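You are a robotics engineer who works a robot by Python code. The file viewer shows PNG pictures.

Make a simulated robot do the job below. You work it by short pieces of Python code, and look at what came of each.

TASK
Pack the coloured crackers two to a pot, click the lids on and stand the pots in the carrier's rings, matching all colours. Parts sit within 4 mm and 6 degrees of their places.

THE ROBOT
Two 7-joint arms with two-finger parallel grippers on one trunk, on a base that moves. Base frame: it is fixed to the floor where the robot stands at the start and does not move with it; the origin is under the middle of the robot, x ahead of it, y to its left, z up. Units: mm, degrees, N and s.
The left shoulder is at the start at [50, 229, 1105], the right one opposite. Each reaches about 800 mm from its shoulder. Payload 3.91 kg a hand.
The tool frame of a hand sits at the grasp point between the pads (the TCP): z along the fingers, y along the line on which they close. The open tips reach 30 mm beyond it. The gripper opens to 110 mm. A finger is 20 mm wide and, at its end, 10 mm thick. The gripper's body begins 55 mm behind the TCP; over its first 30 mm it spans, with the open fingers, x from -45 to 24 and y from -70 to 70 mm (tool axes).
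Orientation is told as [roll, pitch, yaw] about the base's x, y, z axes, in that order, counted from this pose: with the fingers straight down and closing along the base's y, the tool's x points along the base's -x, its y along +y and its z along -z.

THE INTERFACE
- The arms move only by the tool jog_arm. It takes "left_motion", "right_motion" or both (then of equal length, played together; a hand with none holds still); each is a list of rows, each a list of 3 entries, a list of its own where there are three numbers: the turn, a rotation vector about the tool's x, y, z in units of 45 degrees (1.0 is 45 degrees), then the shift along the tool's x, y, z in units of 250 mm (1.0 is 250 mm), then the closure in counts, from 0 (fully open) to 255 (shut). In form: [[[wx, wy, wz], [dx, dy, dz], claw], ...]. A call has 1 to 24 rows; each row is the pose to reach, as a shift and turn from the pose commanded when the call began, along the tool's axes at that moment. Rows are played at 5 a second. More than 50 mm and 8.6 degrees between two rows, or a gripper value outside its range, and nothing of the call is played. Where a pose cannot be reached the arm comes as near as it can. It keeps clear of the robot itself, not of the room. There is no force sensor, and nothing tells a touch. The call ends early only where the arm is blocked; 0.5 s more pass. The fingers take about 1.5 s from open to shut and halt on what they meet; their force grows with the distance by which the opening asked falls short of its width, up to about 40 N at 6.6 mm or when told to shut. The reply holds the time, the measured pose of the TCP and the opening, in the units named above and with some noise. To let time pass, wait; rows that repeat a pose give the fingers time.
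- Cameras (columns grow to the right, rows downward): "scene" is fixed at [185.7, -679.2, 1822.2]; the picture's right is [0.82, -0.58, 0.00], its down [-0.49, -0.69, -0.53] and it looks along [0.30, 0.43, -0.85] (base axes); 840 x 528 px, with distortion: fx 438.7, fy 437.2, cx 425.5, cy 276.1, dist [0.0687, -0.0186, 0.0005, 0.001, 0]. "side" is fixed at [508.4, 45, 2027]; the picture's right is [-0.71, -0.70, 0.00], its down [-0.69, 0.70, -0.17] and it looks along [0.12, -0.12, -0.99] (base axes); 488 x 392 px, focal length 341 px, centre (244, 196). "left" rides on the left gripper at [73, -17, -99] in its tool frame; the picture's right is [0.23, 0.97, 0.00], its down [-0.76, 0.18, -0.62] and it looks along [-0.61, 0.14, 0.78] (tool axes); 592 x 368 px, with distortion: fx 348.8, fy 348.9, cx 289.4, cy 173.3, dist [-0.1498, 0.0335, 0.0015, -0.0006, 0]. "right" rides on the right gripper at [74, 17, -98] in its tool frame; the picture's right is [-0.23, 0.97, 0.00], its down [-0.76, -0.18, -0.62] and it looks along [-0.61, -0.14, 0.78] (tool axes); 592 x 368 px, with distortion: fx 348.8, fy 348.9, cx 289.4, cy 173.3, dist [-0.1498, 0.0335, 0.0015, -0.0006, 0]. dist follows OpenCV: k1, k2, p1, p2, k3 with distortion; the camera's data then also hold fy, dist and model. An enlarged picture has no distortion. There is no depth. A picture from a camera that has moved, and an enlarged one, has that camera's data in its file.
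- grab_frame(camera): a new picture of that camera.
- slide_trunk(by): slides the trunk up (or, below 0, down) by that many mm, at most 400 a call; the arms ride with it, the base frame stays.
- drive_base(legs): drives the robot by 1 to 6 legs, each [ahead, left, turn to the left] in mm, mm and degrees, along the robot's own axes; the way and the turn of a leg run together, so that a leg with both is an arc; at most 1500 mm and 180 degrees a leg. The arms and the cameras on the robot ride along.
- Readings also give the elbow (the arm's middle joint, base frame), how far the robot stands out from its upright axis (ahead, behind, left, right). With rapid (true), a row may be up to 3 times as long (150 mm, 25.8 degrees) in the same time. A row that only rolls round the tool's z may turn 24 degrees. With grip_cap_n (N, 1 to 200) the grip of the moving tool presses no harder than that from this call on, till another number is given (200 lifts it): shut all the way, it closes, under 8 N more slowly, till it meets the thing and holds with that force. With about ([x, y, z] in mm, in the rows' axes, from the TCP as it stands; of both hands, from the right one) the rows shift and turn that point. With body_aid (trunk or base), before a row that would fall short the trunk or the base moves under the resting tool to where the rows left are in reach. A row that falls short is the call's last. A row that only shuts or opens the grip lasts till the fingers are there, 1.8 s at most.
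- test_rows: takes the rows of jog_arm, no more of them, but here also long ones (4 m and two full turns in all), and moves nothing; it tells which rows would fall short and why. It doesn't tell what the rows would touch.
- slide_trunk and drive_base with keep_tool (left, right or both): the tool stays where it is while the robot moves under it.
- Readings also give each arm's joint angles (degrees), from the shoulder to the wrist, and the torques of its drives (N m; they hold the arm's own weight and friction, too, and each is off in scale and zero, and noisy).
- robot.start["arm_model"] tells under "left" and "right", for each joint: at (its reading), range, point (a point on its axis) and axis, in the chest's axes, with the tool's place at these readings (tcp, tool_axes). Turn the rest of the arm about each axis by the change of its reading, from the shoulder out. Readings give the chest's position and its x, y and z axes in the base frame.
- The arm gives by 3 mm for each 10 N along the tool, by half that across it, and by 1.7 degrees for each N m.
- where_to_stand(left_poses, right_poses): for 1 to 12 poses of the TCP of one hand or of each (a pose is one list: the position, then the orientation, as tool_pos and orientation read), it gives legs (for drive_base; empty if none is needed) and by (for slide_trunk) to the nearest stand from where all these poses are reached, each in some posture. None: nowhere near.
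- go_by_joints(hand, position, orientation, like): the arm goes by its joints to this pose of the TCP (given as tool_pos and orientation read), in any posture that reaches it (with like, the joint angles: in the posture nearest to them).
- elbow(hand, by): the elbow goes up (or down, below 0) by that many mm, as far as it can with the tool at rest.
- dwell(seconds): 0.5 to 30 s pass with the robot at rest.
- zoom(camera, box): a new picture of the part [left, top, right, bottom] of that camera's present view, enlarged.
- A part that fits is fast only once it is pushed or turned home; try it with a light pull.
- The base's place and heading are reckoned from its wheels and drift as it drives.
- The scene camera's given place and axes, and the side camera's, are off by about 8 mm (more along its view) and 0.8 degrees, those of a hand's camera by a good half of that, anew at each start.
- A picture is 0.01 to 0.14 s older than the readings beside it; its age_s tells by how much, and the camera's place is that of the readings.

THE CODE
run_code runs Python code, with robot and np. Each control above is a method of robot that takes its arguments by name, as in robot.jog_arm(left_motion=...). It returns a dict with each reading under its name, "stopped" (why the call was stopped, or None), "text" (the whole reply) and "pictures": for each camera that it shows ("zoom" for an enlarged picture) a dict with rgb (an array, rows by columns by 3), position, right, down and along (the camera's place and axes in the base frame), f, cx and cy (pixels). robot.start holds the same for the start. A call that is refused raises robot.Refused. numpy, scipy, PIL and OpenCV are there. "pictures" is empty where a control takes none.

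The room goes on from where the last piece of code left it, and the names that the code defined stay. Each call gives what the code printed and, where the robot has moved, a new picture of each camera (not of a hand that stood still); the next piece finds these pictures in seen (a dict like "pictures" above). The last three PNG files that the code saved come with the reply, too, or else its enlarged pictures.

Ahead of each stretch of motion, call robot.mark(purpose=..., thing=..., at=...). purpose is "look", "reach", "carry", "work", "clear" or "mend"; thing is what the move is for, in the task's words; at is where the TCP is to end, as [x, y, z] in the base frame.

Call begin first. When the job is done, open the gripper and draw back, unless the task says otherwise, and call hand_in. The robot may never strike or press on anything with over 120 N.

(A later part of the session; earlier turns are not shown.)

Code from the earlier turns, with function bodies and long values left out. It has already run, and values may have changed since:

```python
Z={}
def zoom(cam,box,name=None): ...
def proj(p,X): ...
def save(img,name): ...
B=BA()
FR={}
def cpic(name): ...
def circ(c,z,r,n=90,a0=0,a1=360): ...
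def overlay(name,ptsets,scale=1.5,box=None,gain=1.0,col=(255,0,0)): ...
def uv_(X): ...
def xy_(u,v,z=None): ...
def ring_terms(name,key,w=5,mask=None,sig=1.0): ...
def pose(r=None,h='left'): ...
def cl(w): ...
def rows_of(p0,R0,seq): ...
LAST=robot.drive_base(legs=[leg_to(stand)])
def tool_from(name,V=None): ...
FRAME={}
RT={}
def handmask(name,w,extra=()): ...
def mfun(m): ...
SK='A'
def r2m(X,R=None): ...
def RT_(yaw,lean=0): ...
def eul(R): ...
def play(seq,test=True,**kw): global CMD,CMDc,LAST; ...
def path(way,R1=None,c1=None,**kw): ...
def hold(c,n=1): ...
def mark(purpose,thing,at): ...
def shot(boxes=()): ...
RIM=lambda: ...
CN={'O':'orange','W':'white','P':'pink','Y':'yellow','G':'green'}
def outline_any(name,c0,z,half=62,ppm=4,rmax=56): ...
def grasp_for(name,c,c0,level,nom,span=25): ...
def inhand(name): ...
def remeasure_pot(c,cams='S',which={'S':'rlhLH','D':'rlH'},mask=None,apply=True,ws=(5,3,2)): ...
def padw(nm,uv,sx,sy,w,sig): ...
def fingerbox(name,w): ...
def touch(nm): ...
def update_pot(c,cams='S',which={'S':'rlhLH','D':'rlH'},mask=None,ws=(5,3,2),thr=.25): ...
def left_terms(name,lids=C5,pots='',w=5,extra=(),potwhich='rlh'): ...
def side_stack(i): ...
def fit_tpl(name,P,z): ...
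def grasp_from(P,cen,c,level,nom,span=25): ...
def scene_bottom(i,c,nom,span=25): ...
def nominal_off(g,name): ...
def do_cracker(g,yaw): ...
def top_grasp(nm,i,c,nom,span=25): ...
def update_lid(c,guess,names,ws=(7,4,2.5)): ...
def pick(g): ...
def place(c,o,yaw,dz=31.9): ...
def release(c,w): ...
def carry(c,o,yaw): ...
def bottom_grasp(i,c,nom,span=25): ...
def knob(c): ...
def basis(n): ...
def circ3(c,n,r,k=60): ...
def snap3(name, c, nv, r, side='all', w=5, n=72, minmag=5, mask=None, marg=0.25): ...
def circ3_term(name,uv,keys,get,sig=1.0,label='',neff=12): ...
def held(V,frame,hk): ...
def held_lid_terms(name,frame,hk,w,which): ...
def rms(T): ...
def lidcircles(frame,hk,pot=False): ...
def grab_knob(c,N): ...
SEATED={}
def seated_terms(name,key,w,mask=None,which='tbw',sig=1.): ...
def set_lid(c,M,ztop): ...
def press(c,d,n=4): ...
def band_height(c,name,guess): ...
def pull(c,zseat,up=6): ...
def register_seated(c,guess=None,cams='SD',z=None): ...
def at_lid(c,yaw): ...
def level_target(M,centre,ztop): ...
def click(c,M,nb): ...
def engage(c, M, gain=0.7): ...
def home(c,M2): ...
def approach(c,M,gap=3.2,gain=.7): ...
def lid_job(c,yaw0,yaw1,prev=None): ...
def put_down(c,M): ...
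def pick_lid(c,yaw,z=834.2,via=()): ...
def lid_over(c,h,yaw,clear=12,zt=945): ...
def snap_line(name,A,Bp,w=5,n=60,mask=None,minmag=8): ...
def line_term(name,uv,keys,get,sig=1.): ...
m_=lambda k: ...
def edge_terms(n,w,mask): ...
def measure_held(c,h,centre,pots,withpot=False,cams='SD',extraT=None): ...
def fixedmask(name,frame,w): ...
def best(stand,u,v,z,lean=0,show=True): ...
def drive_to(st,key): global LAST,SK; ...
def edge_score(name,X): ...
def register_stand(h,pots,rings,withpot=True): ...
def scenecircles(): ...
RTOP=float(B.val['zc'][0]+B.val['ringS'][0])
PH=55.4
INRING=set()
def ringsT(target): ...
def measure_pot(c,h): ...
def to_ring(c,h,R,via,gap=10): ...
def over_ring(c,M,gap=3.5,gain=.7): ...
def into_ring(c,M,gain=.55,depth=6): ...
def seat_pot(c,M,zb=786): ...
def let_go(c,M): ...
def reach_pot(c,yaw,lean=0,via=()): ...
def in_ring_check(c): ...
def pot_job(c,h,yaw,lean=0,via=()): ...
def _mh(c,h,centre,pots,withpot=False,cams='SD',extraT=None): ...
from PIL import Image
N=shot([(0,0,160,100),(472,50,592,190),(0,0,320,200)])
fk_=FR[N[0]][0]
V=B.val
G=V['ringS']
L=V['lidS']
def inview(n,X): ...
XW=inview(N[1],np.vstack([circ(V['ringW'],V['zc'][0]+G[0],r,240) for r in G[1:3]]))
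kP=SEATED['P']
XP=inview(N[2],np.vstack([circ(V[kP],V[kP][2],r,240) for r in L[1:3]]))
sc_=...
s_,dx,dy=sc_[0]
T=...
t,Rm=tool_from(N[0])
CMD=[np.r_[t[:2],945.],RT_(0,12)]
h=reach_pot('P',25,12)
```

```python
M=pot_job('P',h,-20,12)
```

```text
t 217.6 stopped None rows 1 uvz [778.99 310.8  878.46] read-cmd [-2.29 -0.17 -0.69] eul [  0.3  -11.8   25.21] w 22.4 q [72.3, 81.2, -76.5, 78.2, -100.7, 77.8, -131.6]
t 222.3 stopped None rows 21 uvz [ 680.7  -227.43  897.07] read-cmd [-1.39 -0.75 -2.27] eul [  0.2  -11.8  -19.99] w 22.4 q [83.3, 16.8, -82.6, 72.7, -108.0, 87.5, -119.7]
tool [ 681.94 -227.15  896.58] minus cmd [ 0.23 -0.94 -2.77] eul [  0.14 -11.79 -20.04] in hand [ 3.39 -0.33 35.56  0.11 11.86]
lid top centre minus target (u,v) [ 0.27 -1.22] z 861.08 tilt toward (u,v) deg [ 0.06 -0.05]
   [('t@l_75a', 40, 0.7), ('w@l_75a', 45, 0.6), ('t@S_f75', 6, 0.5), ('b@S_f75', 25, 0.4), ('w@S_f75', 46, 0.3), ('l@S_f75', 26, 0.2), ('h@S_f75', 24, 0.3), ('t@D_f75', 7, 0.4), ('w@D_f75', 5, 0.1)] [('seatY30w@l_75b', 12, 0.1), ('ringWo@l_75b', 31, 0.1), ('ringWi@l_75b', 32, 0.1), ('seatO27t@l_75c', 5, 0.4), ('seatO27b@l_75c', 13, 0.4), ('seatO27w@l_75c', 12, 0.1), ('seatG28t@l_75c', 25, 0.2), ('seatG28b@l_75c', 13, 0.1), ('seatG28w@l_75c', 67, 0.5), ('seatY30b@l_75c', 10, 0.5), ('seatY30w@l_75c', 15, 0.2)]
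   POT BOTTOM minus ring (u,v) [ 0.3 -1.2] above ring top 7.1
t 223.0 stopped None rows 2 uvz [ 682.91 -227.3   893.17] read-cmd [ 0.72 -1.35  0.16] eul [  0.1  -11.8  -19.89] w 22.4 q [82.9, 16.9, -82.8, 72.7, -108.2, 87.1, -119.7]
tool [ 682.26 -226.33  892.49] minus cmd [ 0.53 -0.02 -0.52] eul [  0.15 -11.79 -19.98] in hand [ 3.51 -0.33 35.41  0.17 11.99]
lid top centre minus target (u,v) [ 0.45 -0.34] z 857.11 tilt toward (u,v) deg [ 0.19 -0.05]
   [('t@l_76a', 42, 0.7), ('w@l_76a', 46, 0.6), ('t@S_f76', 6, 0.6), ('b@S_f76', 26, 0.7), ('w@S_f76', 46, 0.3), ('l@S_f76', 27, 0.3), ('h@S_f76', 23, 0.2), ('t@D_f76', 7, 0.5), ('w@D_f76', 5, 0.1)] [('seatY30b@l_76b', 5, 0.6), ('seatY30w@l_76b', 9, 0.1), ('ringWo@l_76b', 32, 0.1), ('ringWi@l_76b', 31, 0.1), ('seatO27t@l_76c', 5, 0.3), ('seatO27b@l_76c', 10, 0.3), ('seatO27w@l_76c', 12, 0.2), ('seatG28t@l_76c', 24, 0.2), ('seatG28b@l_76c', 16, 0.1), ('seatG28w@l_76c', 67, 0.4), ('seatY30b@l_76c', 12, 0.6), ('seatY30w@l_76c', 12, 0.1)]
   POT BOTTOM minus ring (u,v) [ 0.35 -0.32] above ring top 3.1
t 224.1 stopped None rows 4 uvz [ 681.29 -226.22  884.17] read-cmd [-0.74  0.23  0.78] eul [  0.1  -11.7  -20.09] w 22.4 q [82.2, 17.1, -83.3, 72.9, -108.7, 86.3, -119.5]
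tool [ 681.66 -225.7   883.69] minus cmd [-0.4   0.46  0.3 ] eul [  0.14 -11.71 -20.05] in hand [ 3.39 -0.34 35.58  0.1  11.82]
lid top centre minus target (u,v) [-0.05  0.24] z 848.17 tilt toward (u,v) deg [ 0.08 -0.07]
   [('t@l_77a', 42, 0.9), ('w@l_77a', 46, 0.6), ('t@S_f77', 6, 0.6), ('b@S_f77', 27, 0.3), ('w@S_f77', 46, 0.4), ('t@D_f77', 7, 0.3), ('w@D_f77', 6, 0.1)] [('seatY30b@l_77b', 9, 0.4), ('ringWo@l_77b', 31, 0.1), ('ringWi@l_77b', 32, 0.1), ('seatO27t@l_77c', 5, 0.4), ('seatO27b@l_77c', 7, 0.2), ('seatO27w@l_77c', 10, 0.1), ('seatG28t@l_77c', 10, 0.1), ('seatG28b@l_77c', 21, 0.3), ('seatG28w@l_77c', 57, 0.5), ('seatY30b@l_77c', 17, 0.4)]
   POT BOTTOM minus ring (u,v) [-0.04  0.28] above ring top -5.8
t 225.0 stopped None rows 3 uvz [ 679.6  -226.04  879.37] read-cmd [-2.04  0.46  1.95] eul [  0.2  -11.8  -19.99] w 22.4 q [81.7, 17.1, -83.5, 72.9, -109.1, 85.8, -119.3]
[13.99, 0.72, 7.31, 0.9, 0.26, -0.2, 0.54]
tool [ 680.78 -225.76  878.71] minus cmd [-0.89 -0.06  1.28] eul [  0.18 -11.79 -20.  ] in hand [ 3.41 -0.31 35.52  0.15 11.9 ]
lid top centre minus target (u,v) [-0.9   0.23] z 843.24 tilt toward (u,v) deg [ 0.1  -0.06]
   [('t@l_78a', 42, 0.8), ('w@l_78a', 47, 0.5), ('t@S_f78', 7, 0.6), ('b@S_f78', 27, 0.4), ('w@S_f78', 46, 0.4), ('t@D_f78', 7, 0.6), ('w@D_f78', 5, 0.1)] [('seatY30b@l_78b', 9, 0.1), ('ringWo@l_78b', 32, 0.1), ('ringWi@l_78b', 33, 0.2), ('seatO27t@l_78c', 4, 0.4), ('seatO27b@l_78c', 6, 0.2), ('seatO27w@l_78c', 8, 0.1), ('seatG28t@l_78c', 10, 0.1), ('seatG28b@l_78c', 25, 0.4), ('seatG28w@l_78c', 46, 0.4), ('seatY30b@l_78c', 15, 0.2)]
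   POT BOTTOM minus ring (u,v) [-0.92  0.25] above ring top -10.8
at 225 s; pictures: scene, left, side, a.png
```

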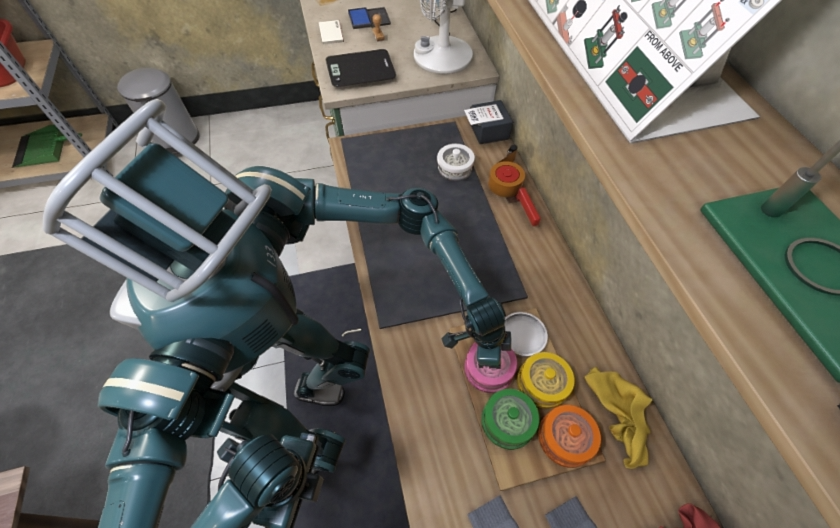

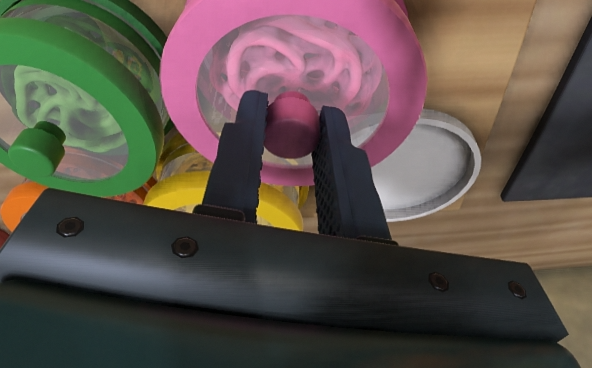

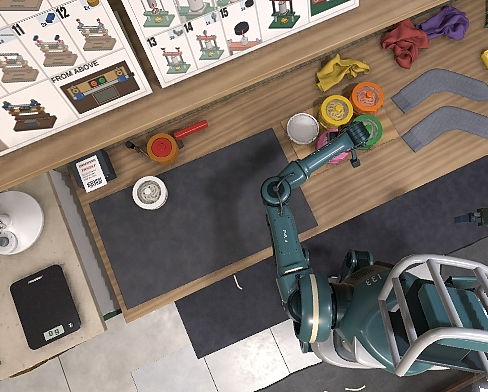

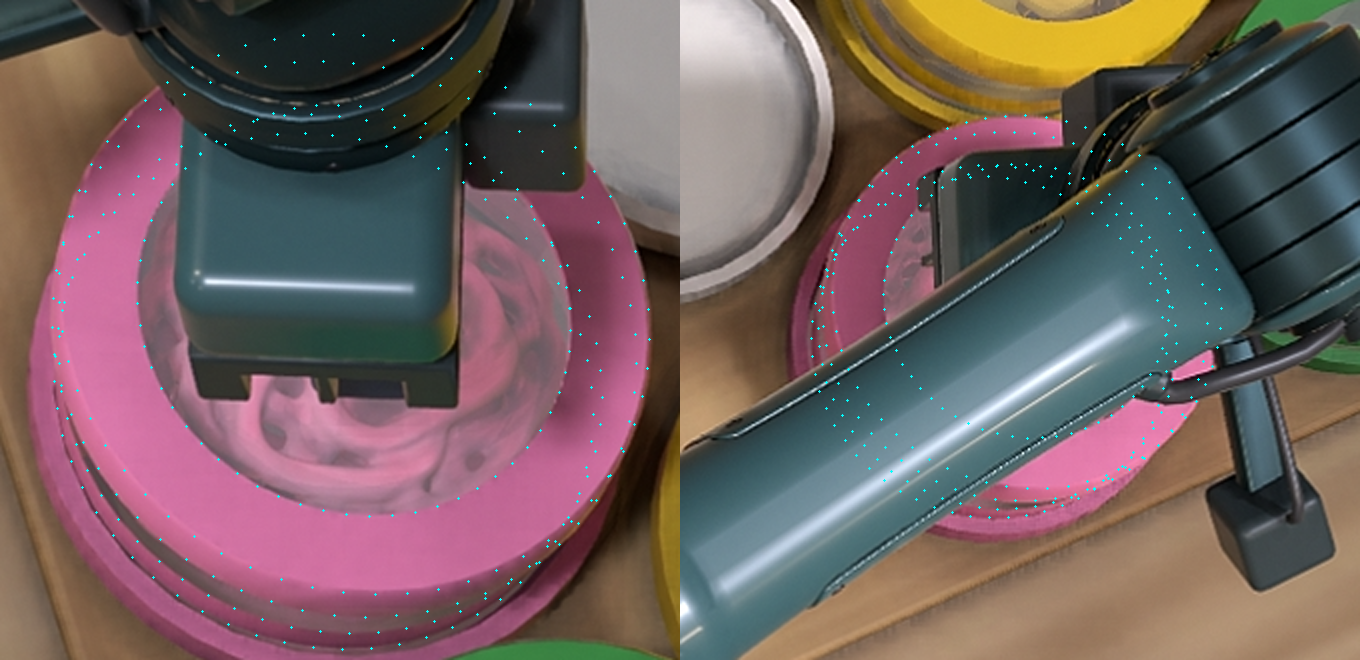

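```python
def reach_pot(c,yaw,lean=0,via=()):
    R=RT_(yaw,lean);top=B.val[SEATED[c]].copy()
    tip=top+[0,0,2.2+10*np.sin(np.radians(lean))]+np.r_[RT_(yaw)[:2,0]*-1,0]*9*np.tan(np.radians(lean));tg=tip-R[:,2]*30
    p0=CMD[0];mark('reach',CN[c]+' pot',tg);way=([np.r_[p0[:2],945]] if p0[2]<925 else [])+list(via)+[np.r_[tg[:2],945],tg]
    for vm in (42,44,46,48):
        seq=path(way,R,cl(46),rad=[34]*(len(way)-1),v0=8,v1=4,acc=8,vmax=vm,rot=(.2,.8),crange=(.3,.7))
        if len(seq)<=24: break
    print('rows',len(seq),vm)
    if len(seq)>24:
        play(seq[:12]);seq=seq[12:]
    play(seq)
    N=shot([(100,0,480,240),(400,0,592,260),(0,0,220,240)]);fk_=FR[N[0]][0]
    for w in (8,5,2.5):
        T=[]
        for n in N[1:]:
            m=mfun(handmask(n,FRAME[fk_]['w']))
            for p in SEATED: T+=seated_terms(n,SEATED[p],w,m,'tw' if p==c else 'tbw')
        B.solve(T+[RT[fk_]],iters=6,verbose=False,fixed=[k for k in B.val if k!=fk_])
    t,Rm=tool_from(N[0]);d=Rm.T@(top-t);nom=R.T@(top-tg)
    print('located',uv_(t)[0],'minus cmd',uv_(t-CMD[0])[0],'eul',eul(Rm),'lid in tool',d,'planned',nom,rms(T))
    assert np.abs(d-nom).max()<4
    CMD[0]=t;return np.array([d[0],0,d[2],0,lean])
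# dry run of the row count and reach
R=RT_(38,12);top=B.val[SEATED['W']];tg=top+[0,0,33.6];way=[np.r_[CMD[0][:2],945],np.r_[tg[:2],945],tg]
for vm in (42,44,46,48):
    seq=path(way,R,cl(46),rad=[34]*2,v0=8,v1=4,acc=8,vmax=vm,rot=(.2,.8),crange=(.3,.7));print(vm,len(seq))
print(robot.test_rows(left_motion=rows_of(CMD[0],CMD[1],seq[:24]))['text'])
let_go('P',M)
h=reach_pot('W',38,12);print(h)
in_ring_check('P')
```

```text
42 24
44 24
46 23
48 23
every row is in reach
t 225.7 stopped None rows 1 uvz [ 680.81 -226.63  877.27] read-cmd [-1.15 -0.54 -0.15] eul [  0.2  -11.8  -19.99] w 50.1 q [81.6, 17.1, -83.6, 72.9, -109.1, 85.7, -119.3]
rows 24 42
t 231.0 stopped None rows 24 uvz [781.61 449.82 879.96] read-cmd [-0.27  0.31  2.4 ] eul [  0.2  -11.9   37.91] w 47.1 q [70.2, 82.8, -74.7, 55.7, -96.8, 75.5, -143.2]
located [782.11 449.72 879.97] minus cmd [0.14 0.08 2.41] eul [  0.19 -11.86  37.86] lid in tool [ 3.33 -0.09 36.12] planned [ 2.76 -0.   33.79] [('seatW21t@l_79a', 13, 0.2), ('seatW21w@l_79a', 53, 0.3), ('seatW21t@l_79b', 13, 0.2), ('seatW21w@l_79b', 52, 0.3), ('seatW21t@l_79c', 12, 0.3), ('seatW21w@l_79c', 39, 0.2)]
[ 3.33  0.   36.12  0.   12.  ]
closed pot P [ 684.39 -227.21  843.52] vs open pot [-0.91  0.31] [('seatP31t@S_s31', 31, 0.4), ('seatP31b@S_s31', 30, 0.5), ('seatP31w@S_s31', 72, 0.5), ('seatP31t@D_s31', 30, 0.2), ('seatP31w@D_s31', 72, 0.2)]
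at 231 s; pictures: scene, left, side, 823_zoom.png, 824_zoom.png, 825_zoom.png
```

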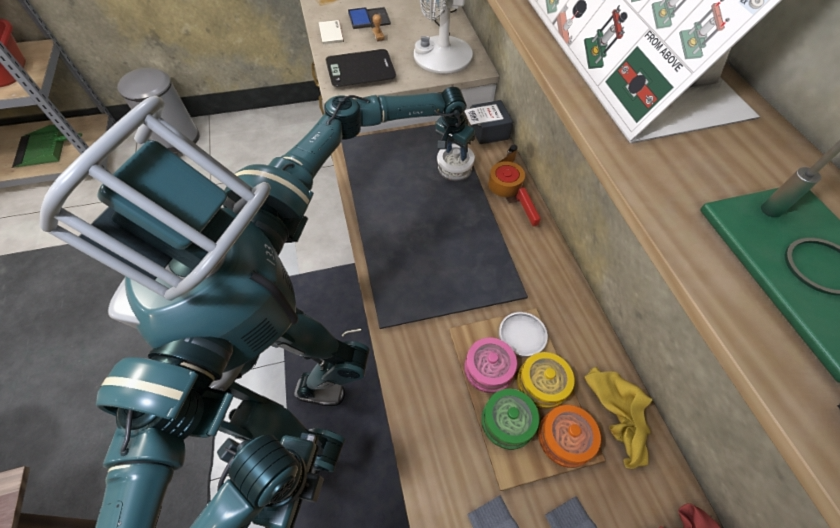

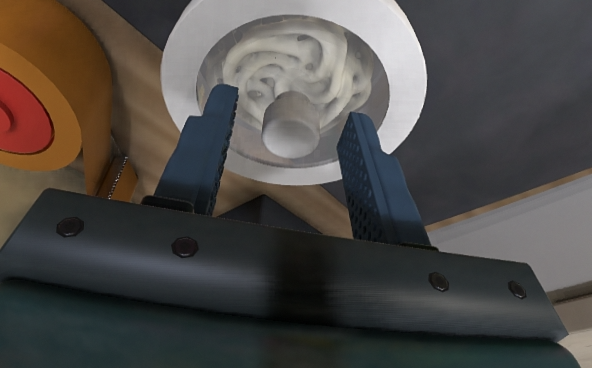

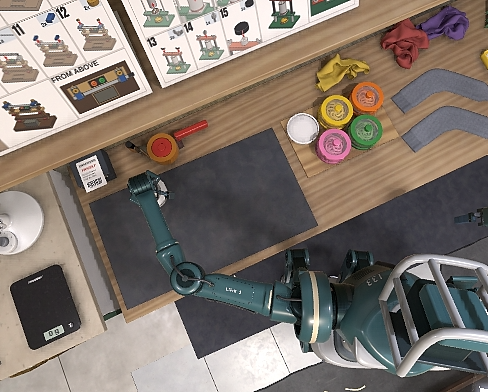

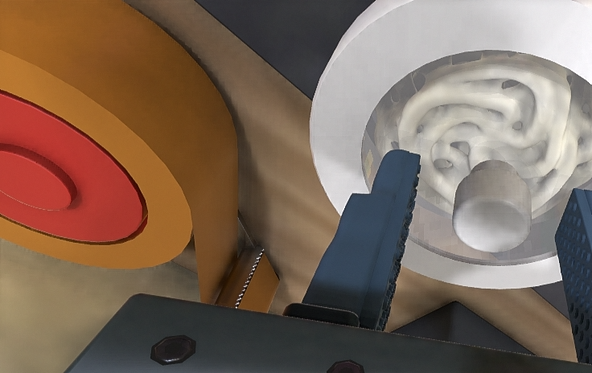

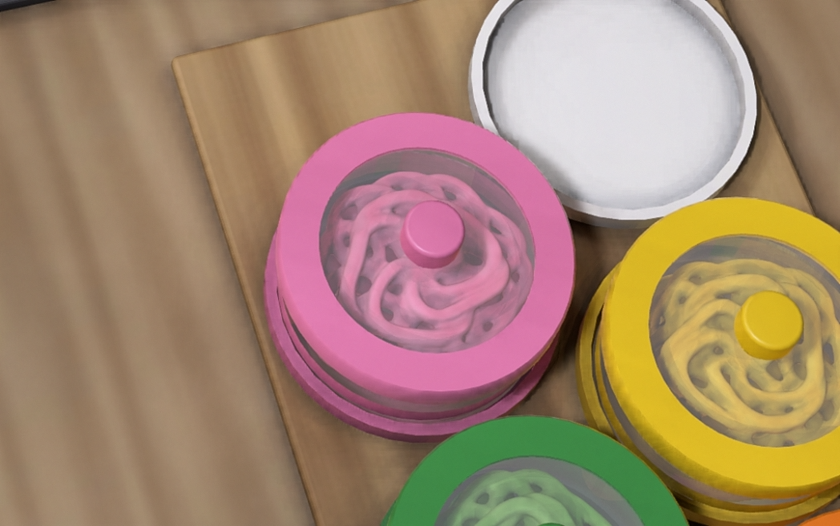

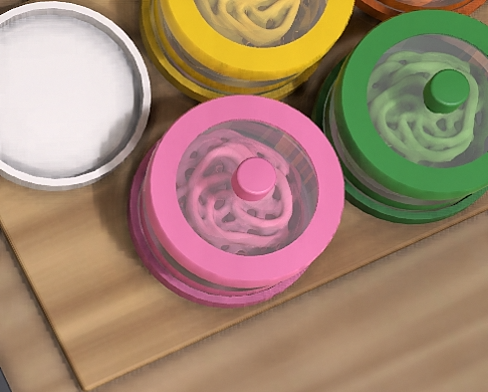

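```python
R=RT_(-15,12);top=np.r_[B.val['ringW'],RTOP+10+PH];tg=top-R@h[:3]
seq=path([np.r_[CMD[0][:2],CMD[0][2]+62],np.r_[tg[:2],tg[2]+34],tg],R,rad=[45,28],v0=8,v1=3,acc=7.5,vmax=38,rot=(.12,.8))
tt=robot.test_rows(left_motion=rows_of(CMD[0],CMD[1],seq[:24]))['text'];print(len(seq),tt)
assert len(seq)<=24 and 'every row is in reach' in tt
M=pot_job('W',h,-15,12)
```

```text
23 every row is in reach
t 231.7 stopped None rows 1 uvz [781.61 449.82 879.76] read-cmd [-0.43  0.28 -0.21] eul [  0.2  -11.9   37.91] w 22.4 q [70.1, 82.7, -74.7, 55.7, -96.8, 75.5, -143.2]
t 236.7 stopped None rows 23 uvz [ 794.05 -161.15  897.87] read-cmd [ 0.46 -2.22 -2.16] eul [  0.3  -11.7  -14.99] w 22.4 q [83.4, 19.3, -79.7, 52.4, -108.0, 84.1, -137.2]
tool [ 793.97 -160.29  897.62] minus cmd [ 1.17 -1.03 -2.41] eul [  0.27 -11.69 -14.97] in hand [ 3.4  -0.23 35.63  0.22 12.  ]
lid top centre minus target (u,v) [ 0.81 -0.99] z 862.03 tilt toward (u,v) deg [ 0.29 -0.13]
   [('t@l_80a', 38, 0.8), ('w@l_80a', 47, 0.3), ('t@S_f80', 10, 0.4), ('b@S_f80', 27, 0.5), ('w@S_f80', 50, 0.2), ('l@S_f80', 28, 0.1), ('h@S_f80', 27, 0.2), ('w@D_f80', 9, 0.3)] [('seatO27b@l_80c', 7, 0.4), ('seatY30t@l_80c', 21, 0.1), ('seatY30b@l_80c', 10, 0.4), ('seatY30w@l_80c', 60, 0.6)]
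   POT BOTTOM minus ring (u,v) [ 0.61 -0.89] above ring top 8.0
t 237.4 stopped None rows 2 uvz [ 791.73 -159.39  893.17] read-cmd [-1.57  0.94  0.08] eul [  0.3  -11.7  -14.99] w 22.4 q [83.0, 19.6, -79.9, 52.9, -108.1, 83.8, -137.0]
tool [ 793.53 -159.06  893.11] minus cmd [-0.    0.61  0.01] eul [  0.3  -11.65 -15.02] in hand [ 3.29 -0.22 35.61  0.16 11.87]
lid top centre minus target (u,v) [0.46 0.24] z 857.56 tilt toward (u,v) deg [ 0.17 -0.18]
   [('t@l_81a', 40, 1.1), ('w@l_81a', 47, 0.3), ('t@S_f81', 10, 0.8), ('b@S_f81', 26, 0.3), ('w@S_f81', 51, 0.5), ('l@S_f81', 29, 0.2), ('h@S_f81', 28, 0.3), ('w@D_f81', 9, 0.2)] [('seatO27b@l_81c', 6, 0.5), ('seatY30t@l_81c', 20, 0.1), ('seatY30b@l_81c', 12, 0.7), ('seatY30w@l_81c', 55, 0.7)]
   POT BOTTOM minus ring (u,v) [0.38 0.39] above ring top 3.6
t 238.5 stopped None rows 4 uvz [ 792.08 -159.47  883.07] read-cmd [-1.22  0.29 -0.48] eul [  0.2  -11.7  -14.99] w 22.4 q [82.1, 19.6, -80.2, 52.8, -108.4, 82.8, -136.9]
tool [ 792.92 -158.97  883.52] minus cmd [-0.4   0.31 -0.03] eul [  0.29 -11.67 -14.93] in hand [ 3.36 -0.2  35.64  0.27 11.99]
lid top centre minus target (u,v) [-0.19  0.36] z 847.94 tilt toward (u,v) deg [ 0.3 -0.1]
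   [('t@l_82a', 39, 0.8), ('w@l_82a', 47, 0.2), ('t@S_f82', 10, 0.6), ('b@S_f82', 26, 0.4), ('w@S_f82', 51, 0.5), ('w@D_f82', 9, 0.3)] [('seatO27b@l_82c', 6, 0.4), ('seatY30t@l_82c', 14, 0.2), ('seatY30b@l_82c', 20, 0.4), ('seatY30w@l_82c', 48, 0.4)]
   POT BOTTOM minus ring (u,v) [-0.4   0.43] above ring top -6.1
t 239.3 stopped None rows 3 uvz [ 791.95 -158.33  878.87] read-cmd [-0.66  0.96  1.38] eul [  0.2  -12.   -14.89] w 22.4 q [81.7, 19.7, -80.3, 53.1, -108.6, 82.2, -136.6]
[14.59, 1.12, 5.52, 1.84, 0.46, -0.07, 0.45]
tool [ 792.   -159.2   879.42] minus cmd [-0.93 -0.23  1.93] eul [  0.3  -11.9  -14.84] in hand [ 3.28 -0.17 35.78  0.31 11.98]
lid top centre minus target (u,v) [-0.87  0.11] z 843.73 tilt toward (u,v) deg [ 0.08 -0.  ]
   [('t@l_83a', 41, 0.8), ('w@l_83a', 47, 0.4), ('t@S_f83', 10, 0.5), ('b@S_f83', 28, 0.4), ('w@S_f83', 50, 0.3), ('w@D_f83', 9, 0.3)] [('seatY30t@l_83c', 11, 0.1), ('seatY30b@l_83c', 21, 0.3), ('seatY30w@l_83c', 47, 0.4)]
   POT BOTTOM minus ring (u,v) [-0.86  0.09] above ring top -10.3
at 239 s; pictures: scene, left, side, a.png
```

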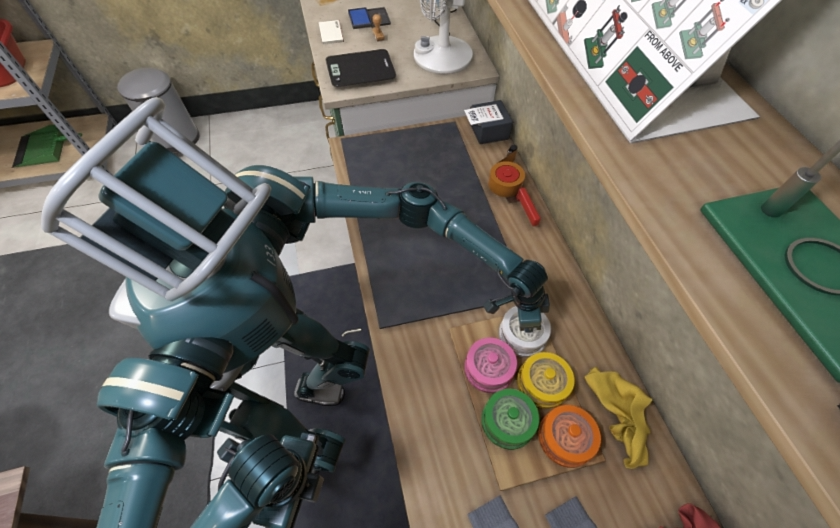

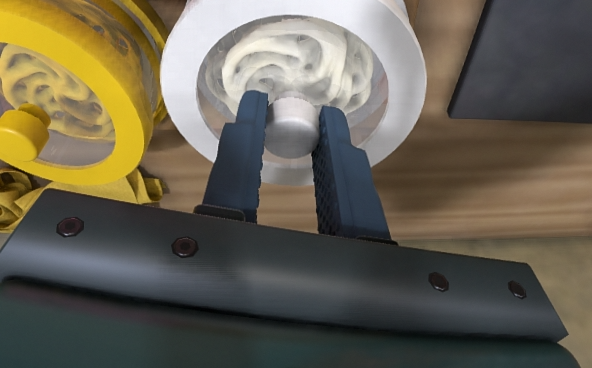

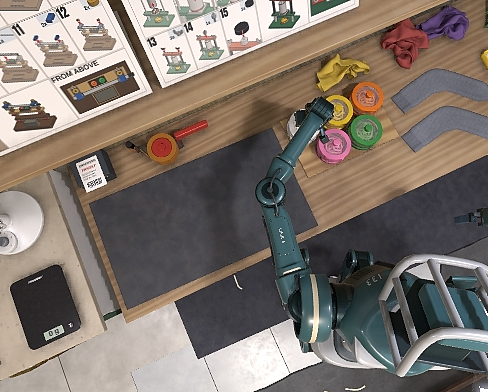

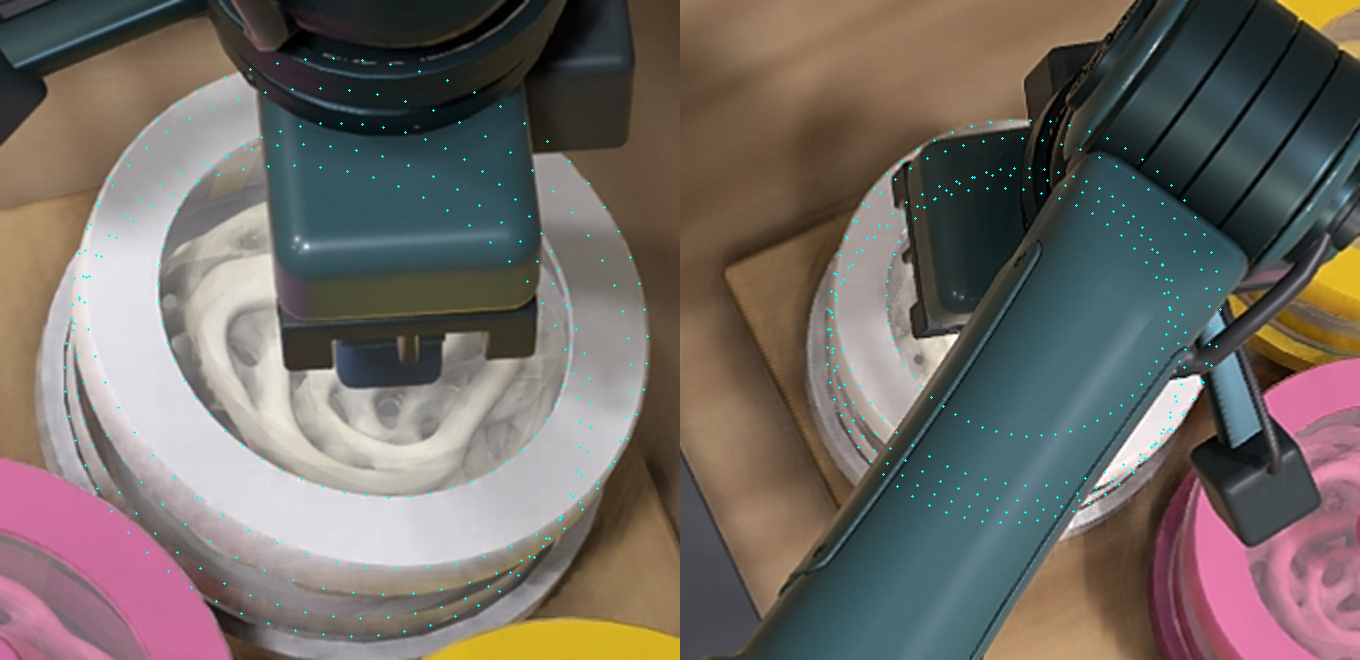

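```python
tg=xy_(690,30,990);R=RT_(-5,12)
seq=path([np.r_[CMD[0][:2],955],tg],R,0,rad=[34],v0=8,v1=4,acc=8,vmax=38,rot=(.3,.9),crange=(.3,1))
tt=robot.test_rows(left_motion=rows_of(CMD[0],CMD[1],seq))['text'];print(len(seq),tt);assert 'every row is in reach' in tt
mark('clear','white pot',tg);play(hold(cl(50)));INRING.add('W');SEATED.pop('W',None)
CMD[0]=CMD[0]+(M['t']-CMD[0])*[1,1,0]+[0,0,.3]
play(path([np.r_[CMD[0][:2],955],tg],R,0,rad=[34],v0=8,v1=4,acc=8,vmax=38,rot=(.3,.9),crange=(.3,1)))
N=shot([])
for c in 'OGYPW': in_ring_check(c)
zoom('scene',[430,300,640,500],'finS');zoom('side',[270,65,405,180],'finD')
Image.fromarray(Z['finS']['rgb']).resize((Z['finS']['rgb'].shape[1]*3//2,Z['finS']['rgb'].shape[0]*3//2),Image.LANCZOS).save('a.png')
Image.fromarray(Z['finD']['rgb']).resize((Z['finD']['rgb'].shape[1]*2,Z['finD']['rgb'].shape[0]*2),Image.LANCZOS).save('b.png')
Image.fromarray(np.vstack([Z['s_raw0']['rgb'],robot.grab_frame(camera='scene')['pictures']['scene']['rgb']])).save('c.png')
print(LAST['left_gripper_width'],LAST['right_gripper_width'])
```

```text
12 every row is in reach
t 240.1 stopped None rows 1 uvz [ 790.93 -159.82  877.47] read-cmd [-2.17 -0.04 -0.02] eul [  0.2  -11.9  -14.89] w 50.2 q [81.5, 19.7, -80.4, 53.1, -108.7, 82.1, -136.5]
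t 242.9 stopped None rows 12 uvz [691.5   29.02 989.57] read-cmd [ 1.02 -1.48 -0.43] eul [  0.5  -11.7   -4.99] w 109.6 q [87.2, 59.5, -73.2, 105.4, -98.6, 99.7, -116.2]
closed pot O [ 801.62 -419.89  843.18] vs open pot [-0.49  0.21] [('seatO32t@S_s32', 30, 0.6), ('seatO32b@S_s32', 29, 0.4), ('seatO32w@S_s32', 72, 0.5), ('seatO32t@D_s32', 30, 0.2), ('seatO32w@D_s32', 72, 0.2)]
closed pot G [ 687.83 -357.09  843.12] vs open pot [-0.06  0.36] [('seatG33t@S_s33', 30, 1.1), ('seatG33b@S_s33', 28, 0.6), ('seatG33w@S_s33', 72, 0.4), ('seatG33t@D_s33', 30, 0.1), ('seatG33w@D_s33', 72, 0.3)]
closed pot Y [ 798.97 -291.87  843.6 ] vs open pot [-0.52 -1.62] [('seatY34t@S_s34', 30, 0.2), ('seatY34b@S_s34', 30, 0.3), ('seatY34w@S_s34', 72, 0.5), ('seatY34t@D_s34', 30, 0.1), ('seatY34w@D_s34', 72, 0.3)]
closed pot P [ 684.39 -227.2   843.55] vs open pot [-0.91  0.31] [('seatP35t@S_s35', 31, 0.6), ('seatP35b@S_s35', 30, 0.5), ('seatP35w@S_s35', 72, 0.5), ('seatP35t@D_s35', 30, 0.2), ('seatP35w@D_s35', 72, 0.2)]
closed pot W [ 795.97 -160.19  843.53] vs open pot [-0.93  0.17] [('seatW36t@S_s36', 31, 0.1), ('seatW36b@S_s36', 30, 0.3), ('seatW36w@S_s36', 71, 0.6), ('seatW36t@D_s36', 30, 0.1), ('seatW36w@D_s36', 72, 0.3)]
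109.6 109.9
at 243 s; pictures: scene, left, side, a.png, b.png, c.png
```

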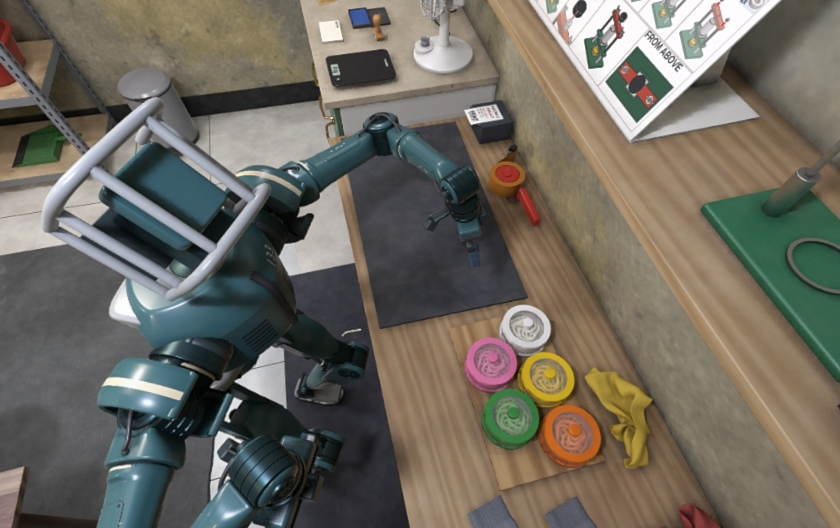

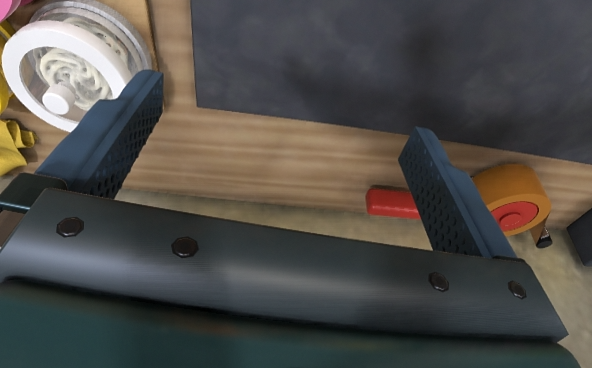

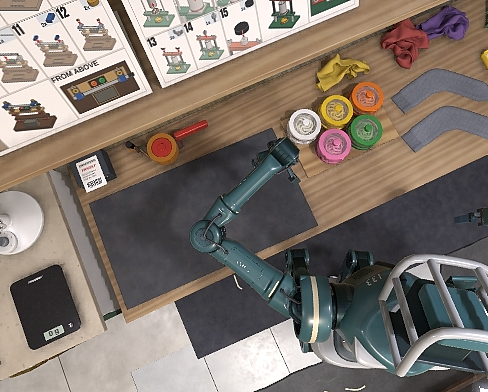

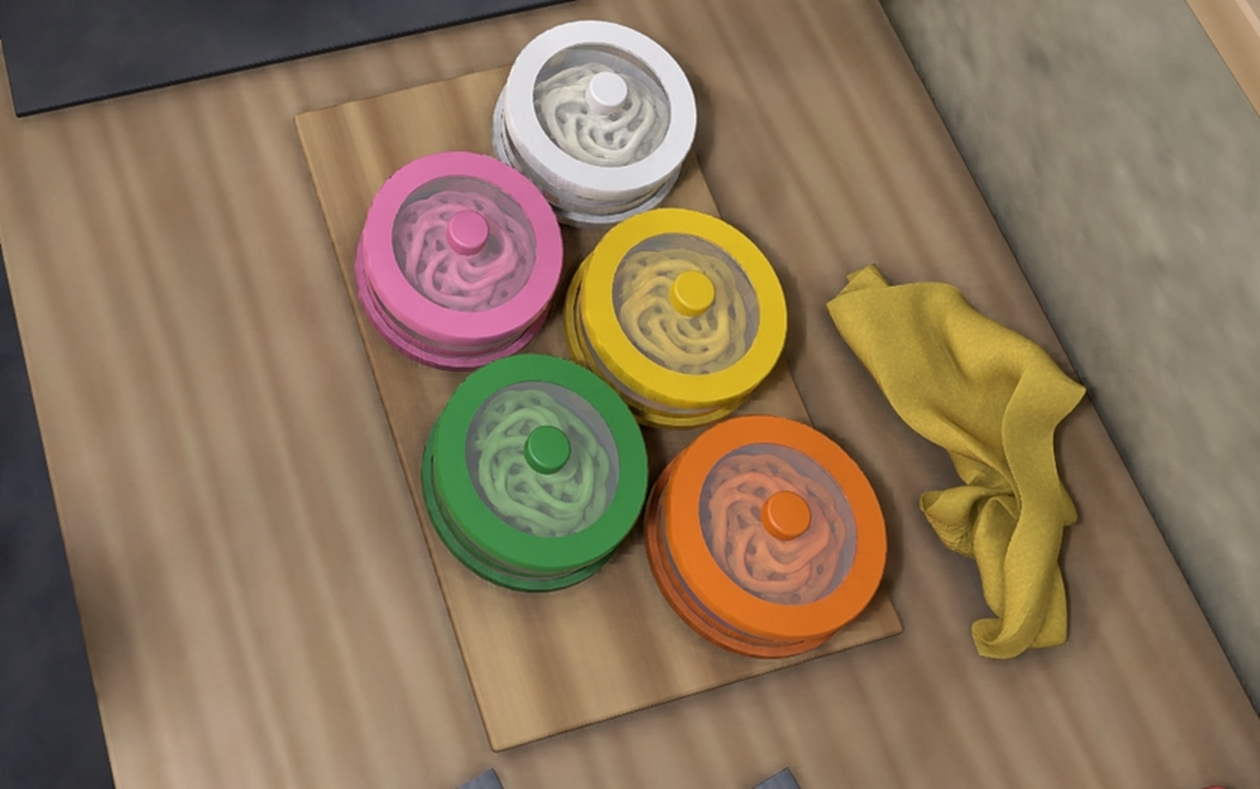

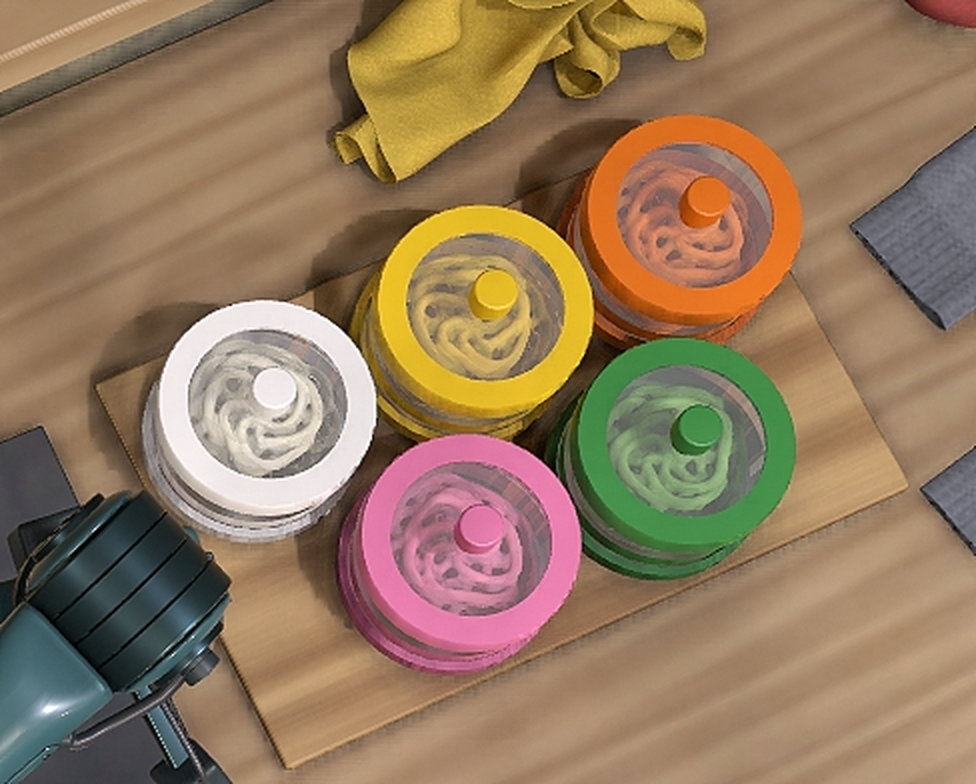

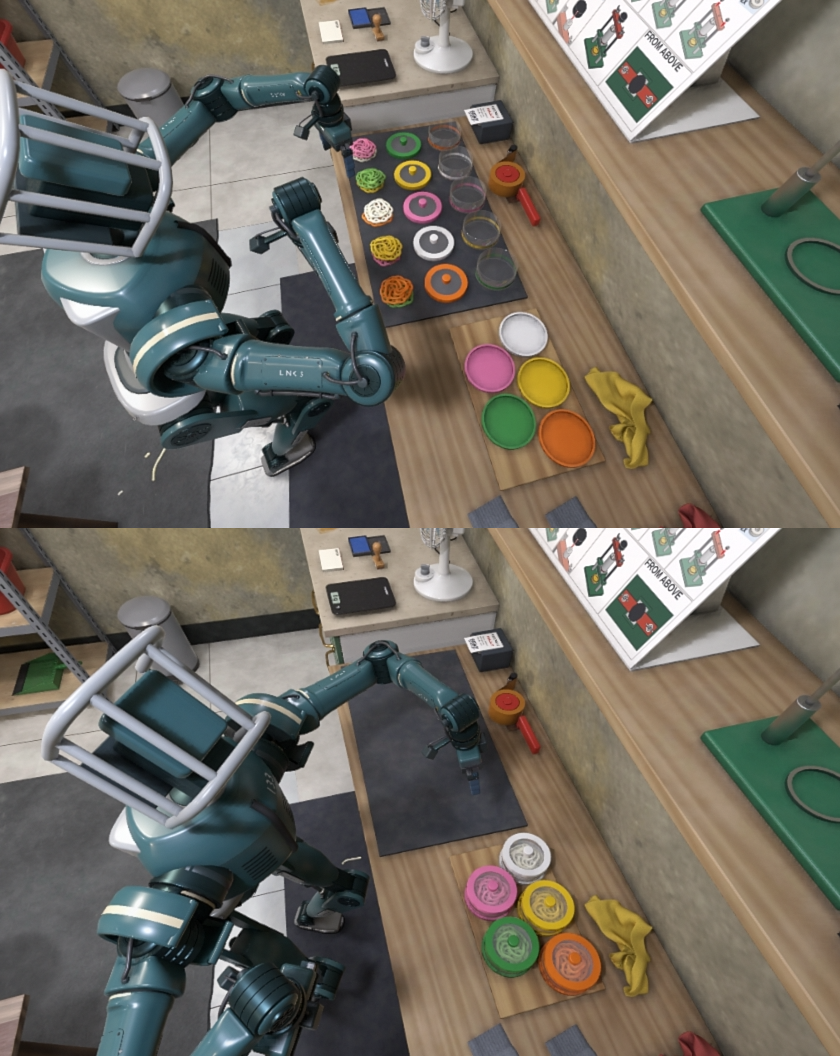

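```python
a=Z['d_raw0']['rgb'];b=robot.grab_frame(camera='side')['pictures']['side']['rgb']
zoom('side',[198,248,279,313],'fl')
Image.fromarray(np.hstack([a,b])).resize((1464,588),Image.LANCZOS).save('a.png')
Image.fromarray(Z['fl']['rgb']).save('b.png')
```

```text
at 243 s; pictures: a.png, b.png
```

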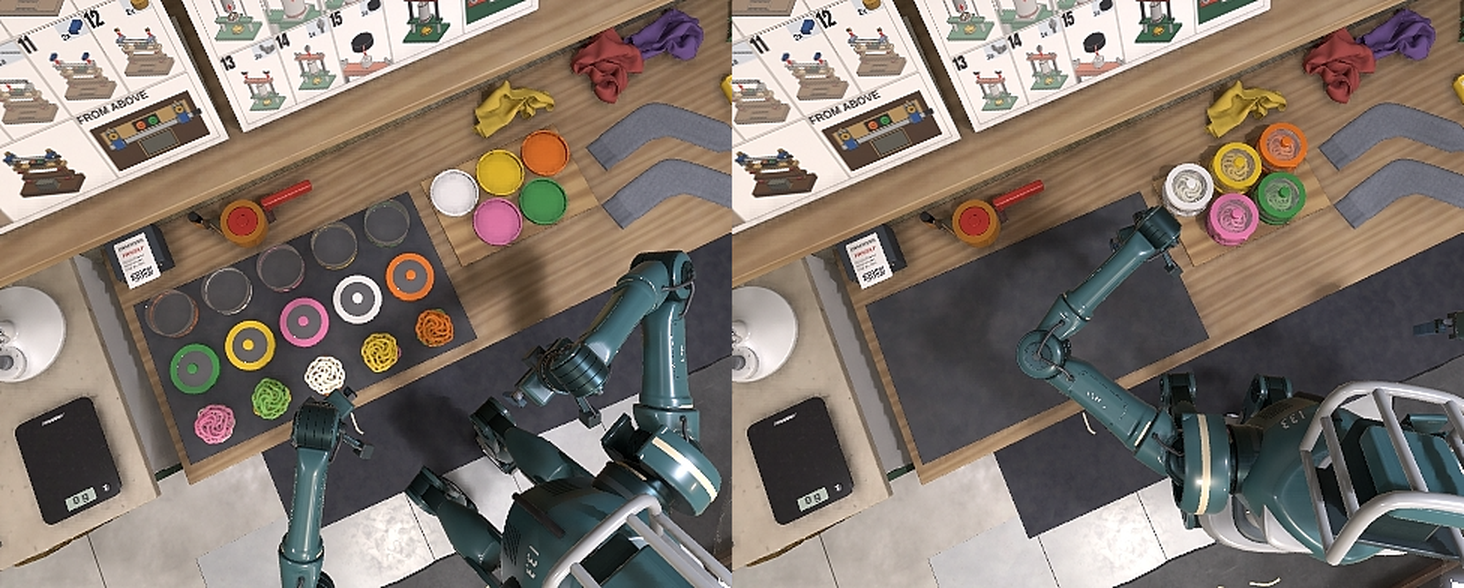

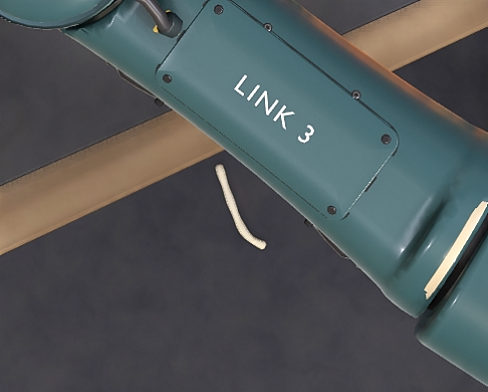

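Request:
hand_in()

```text
Handed in.
```

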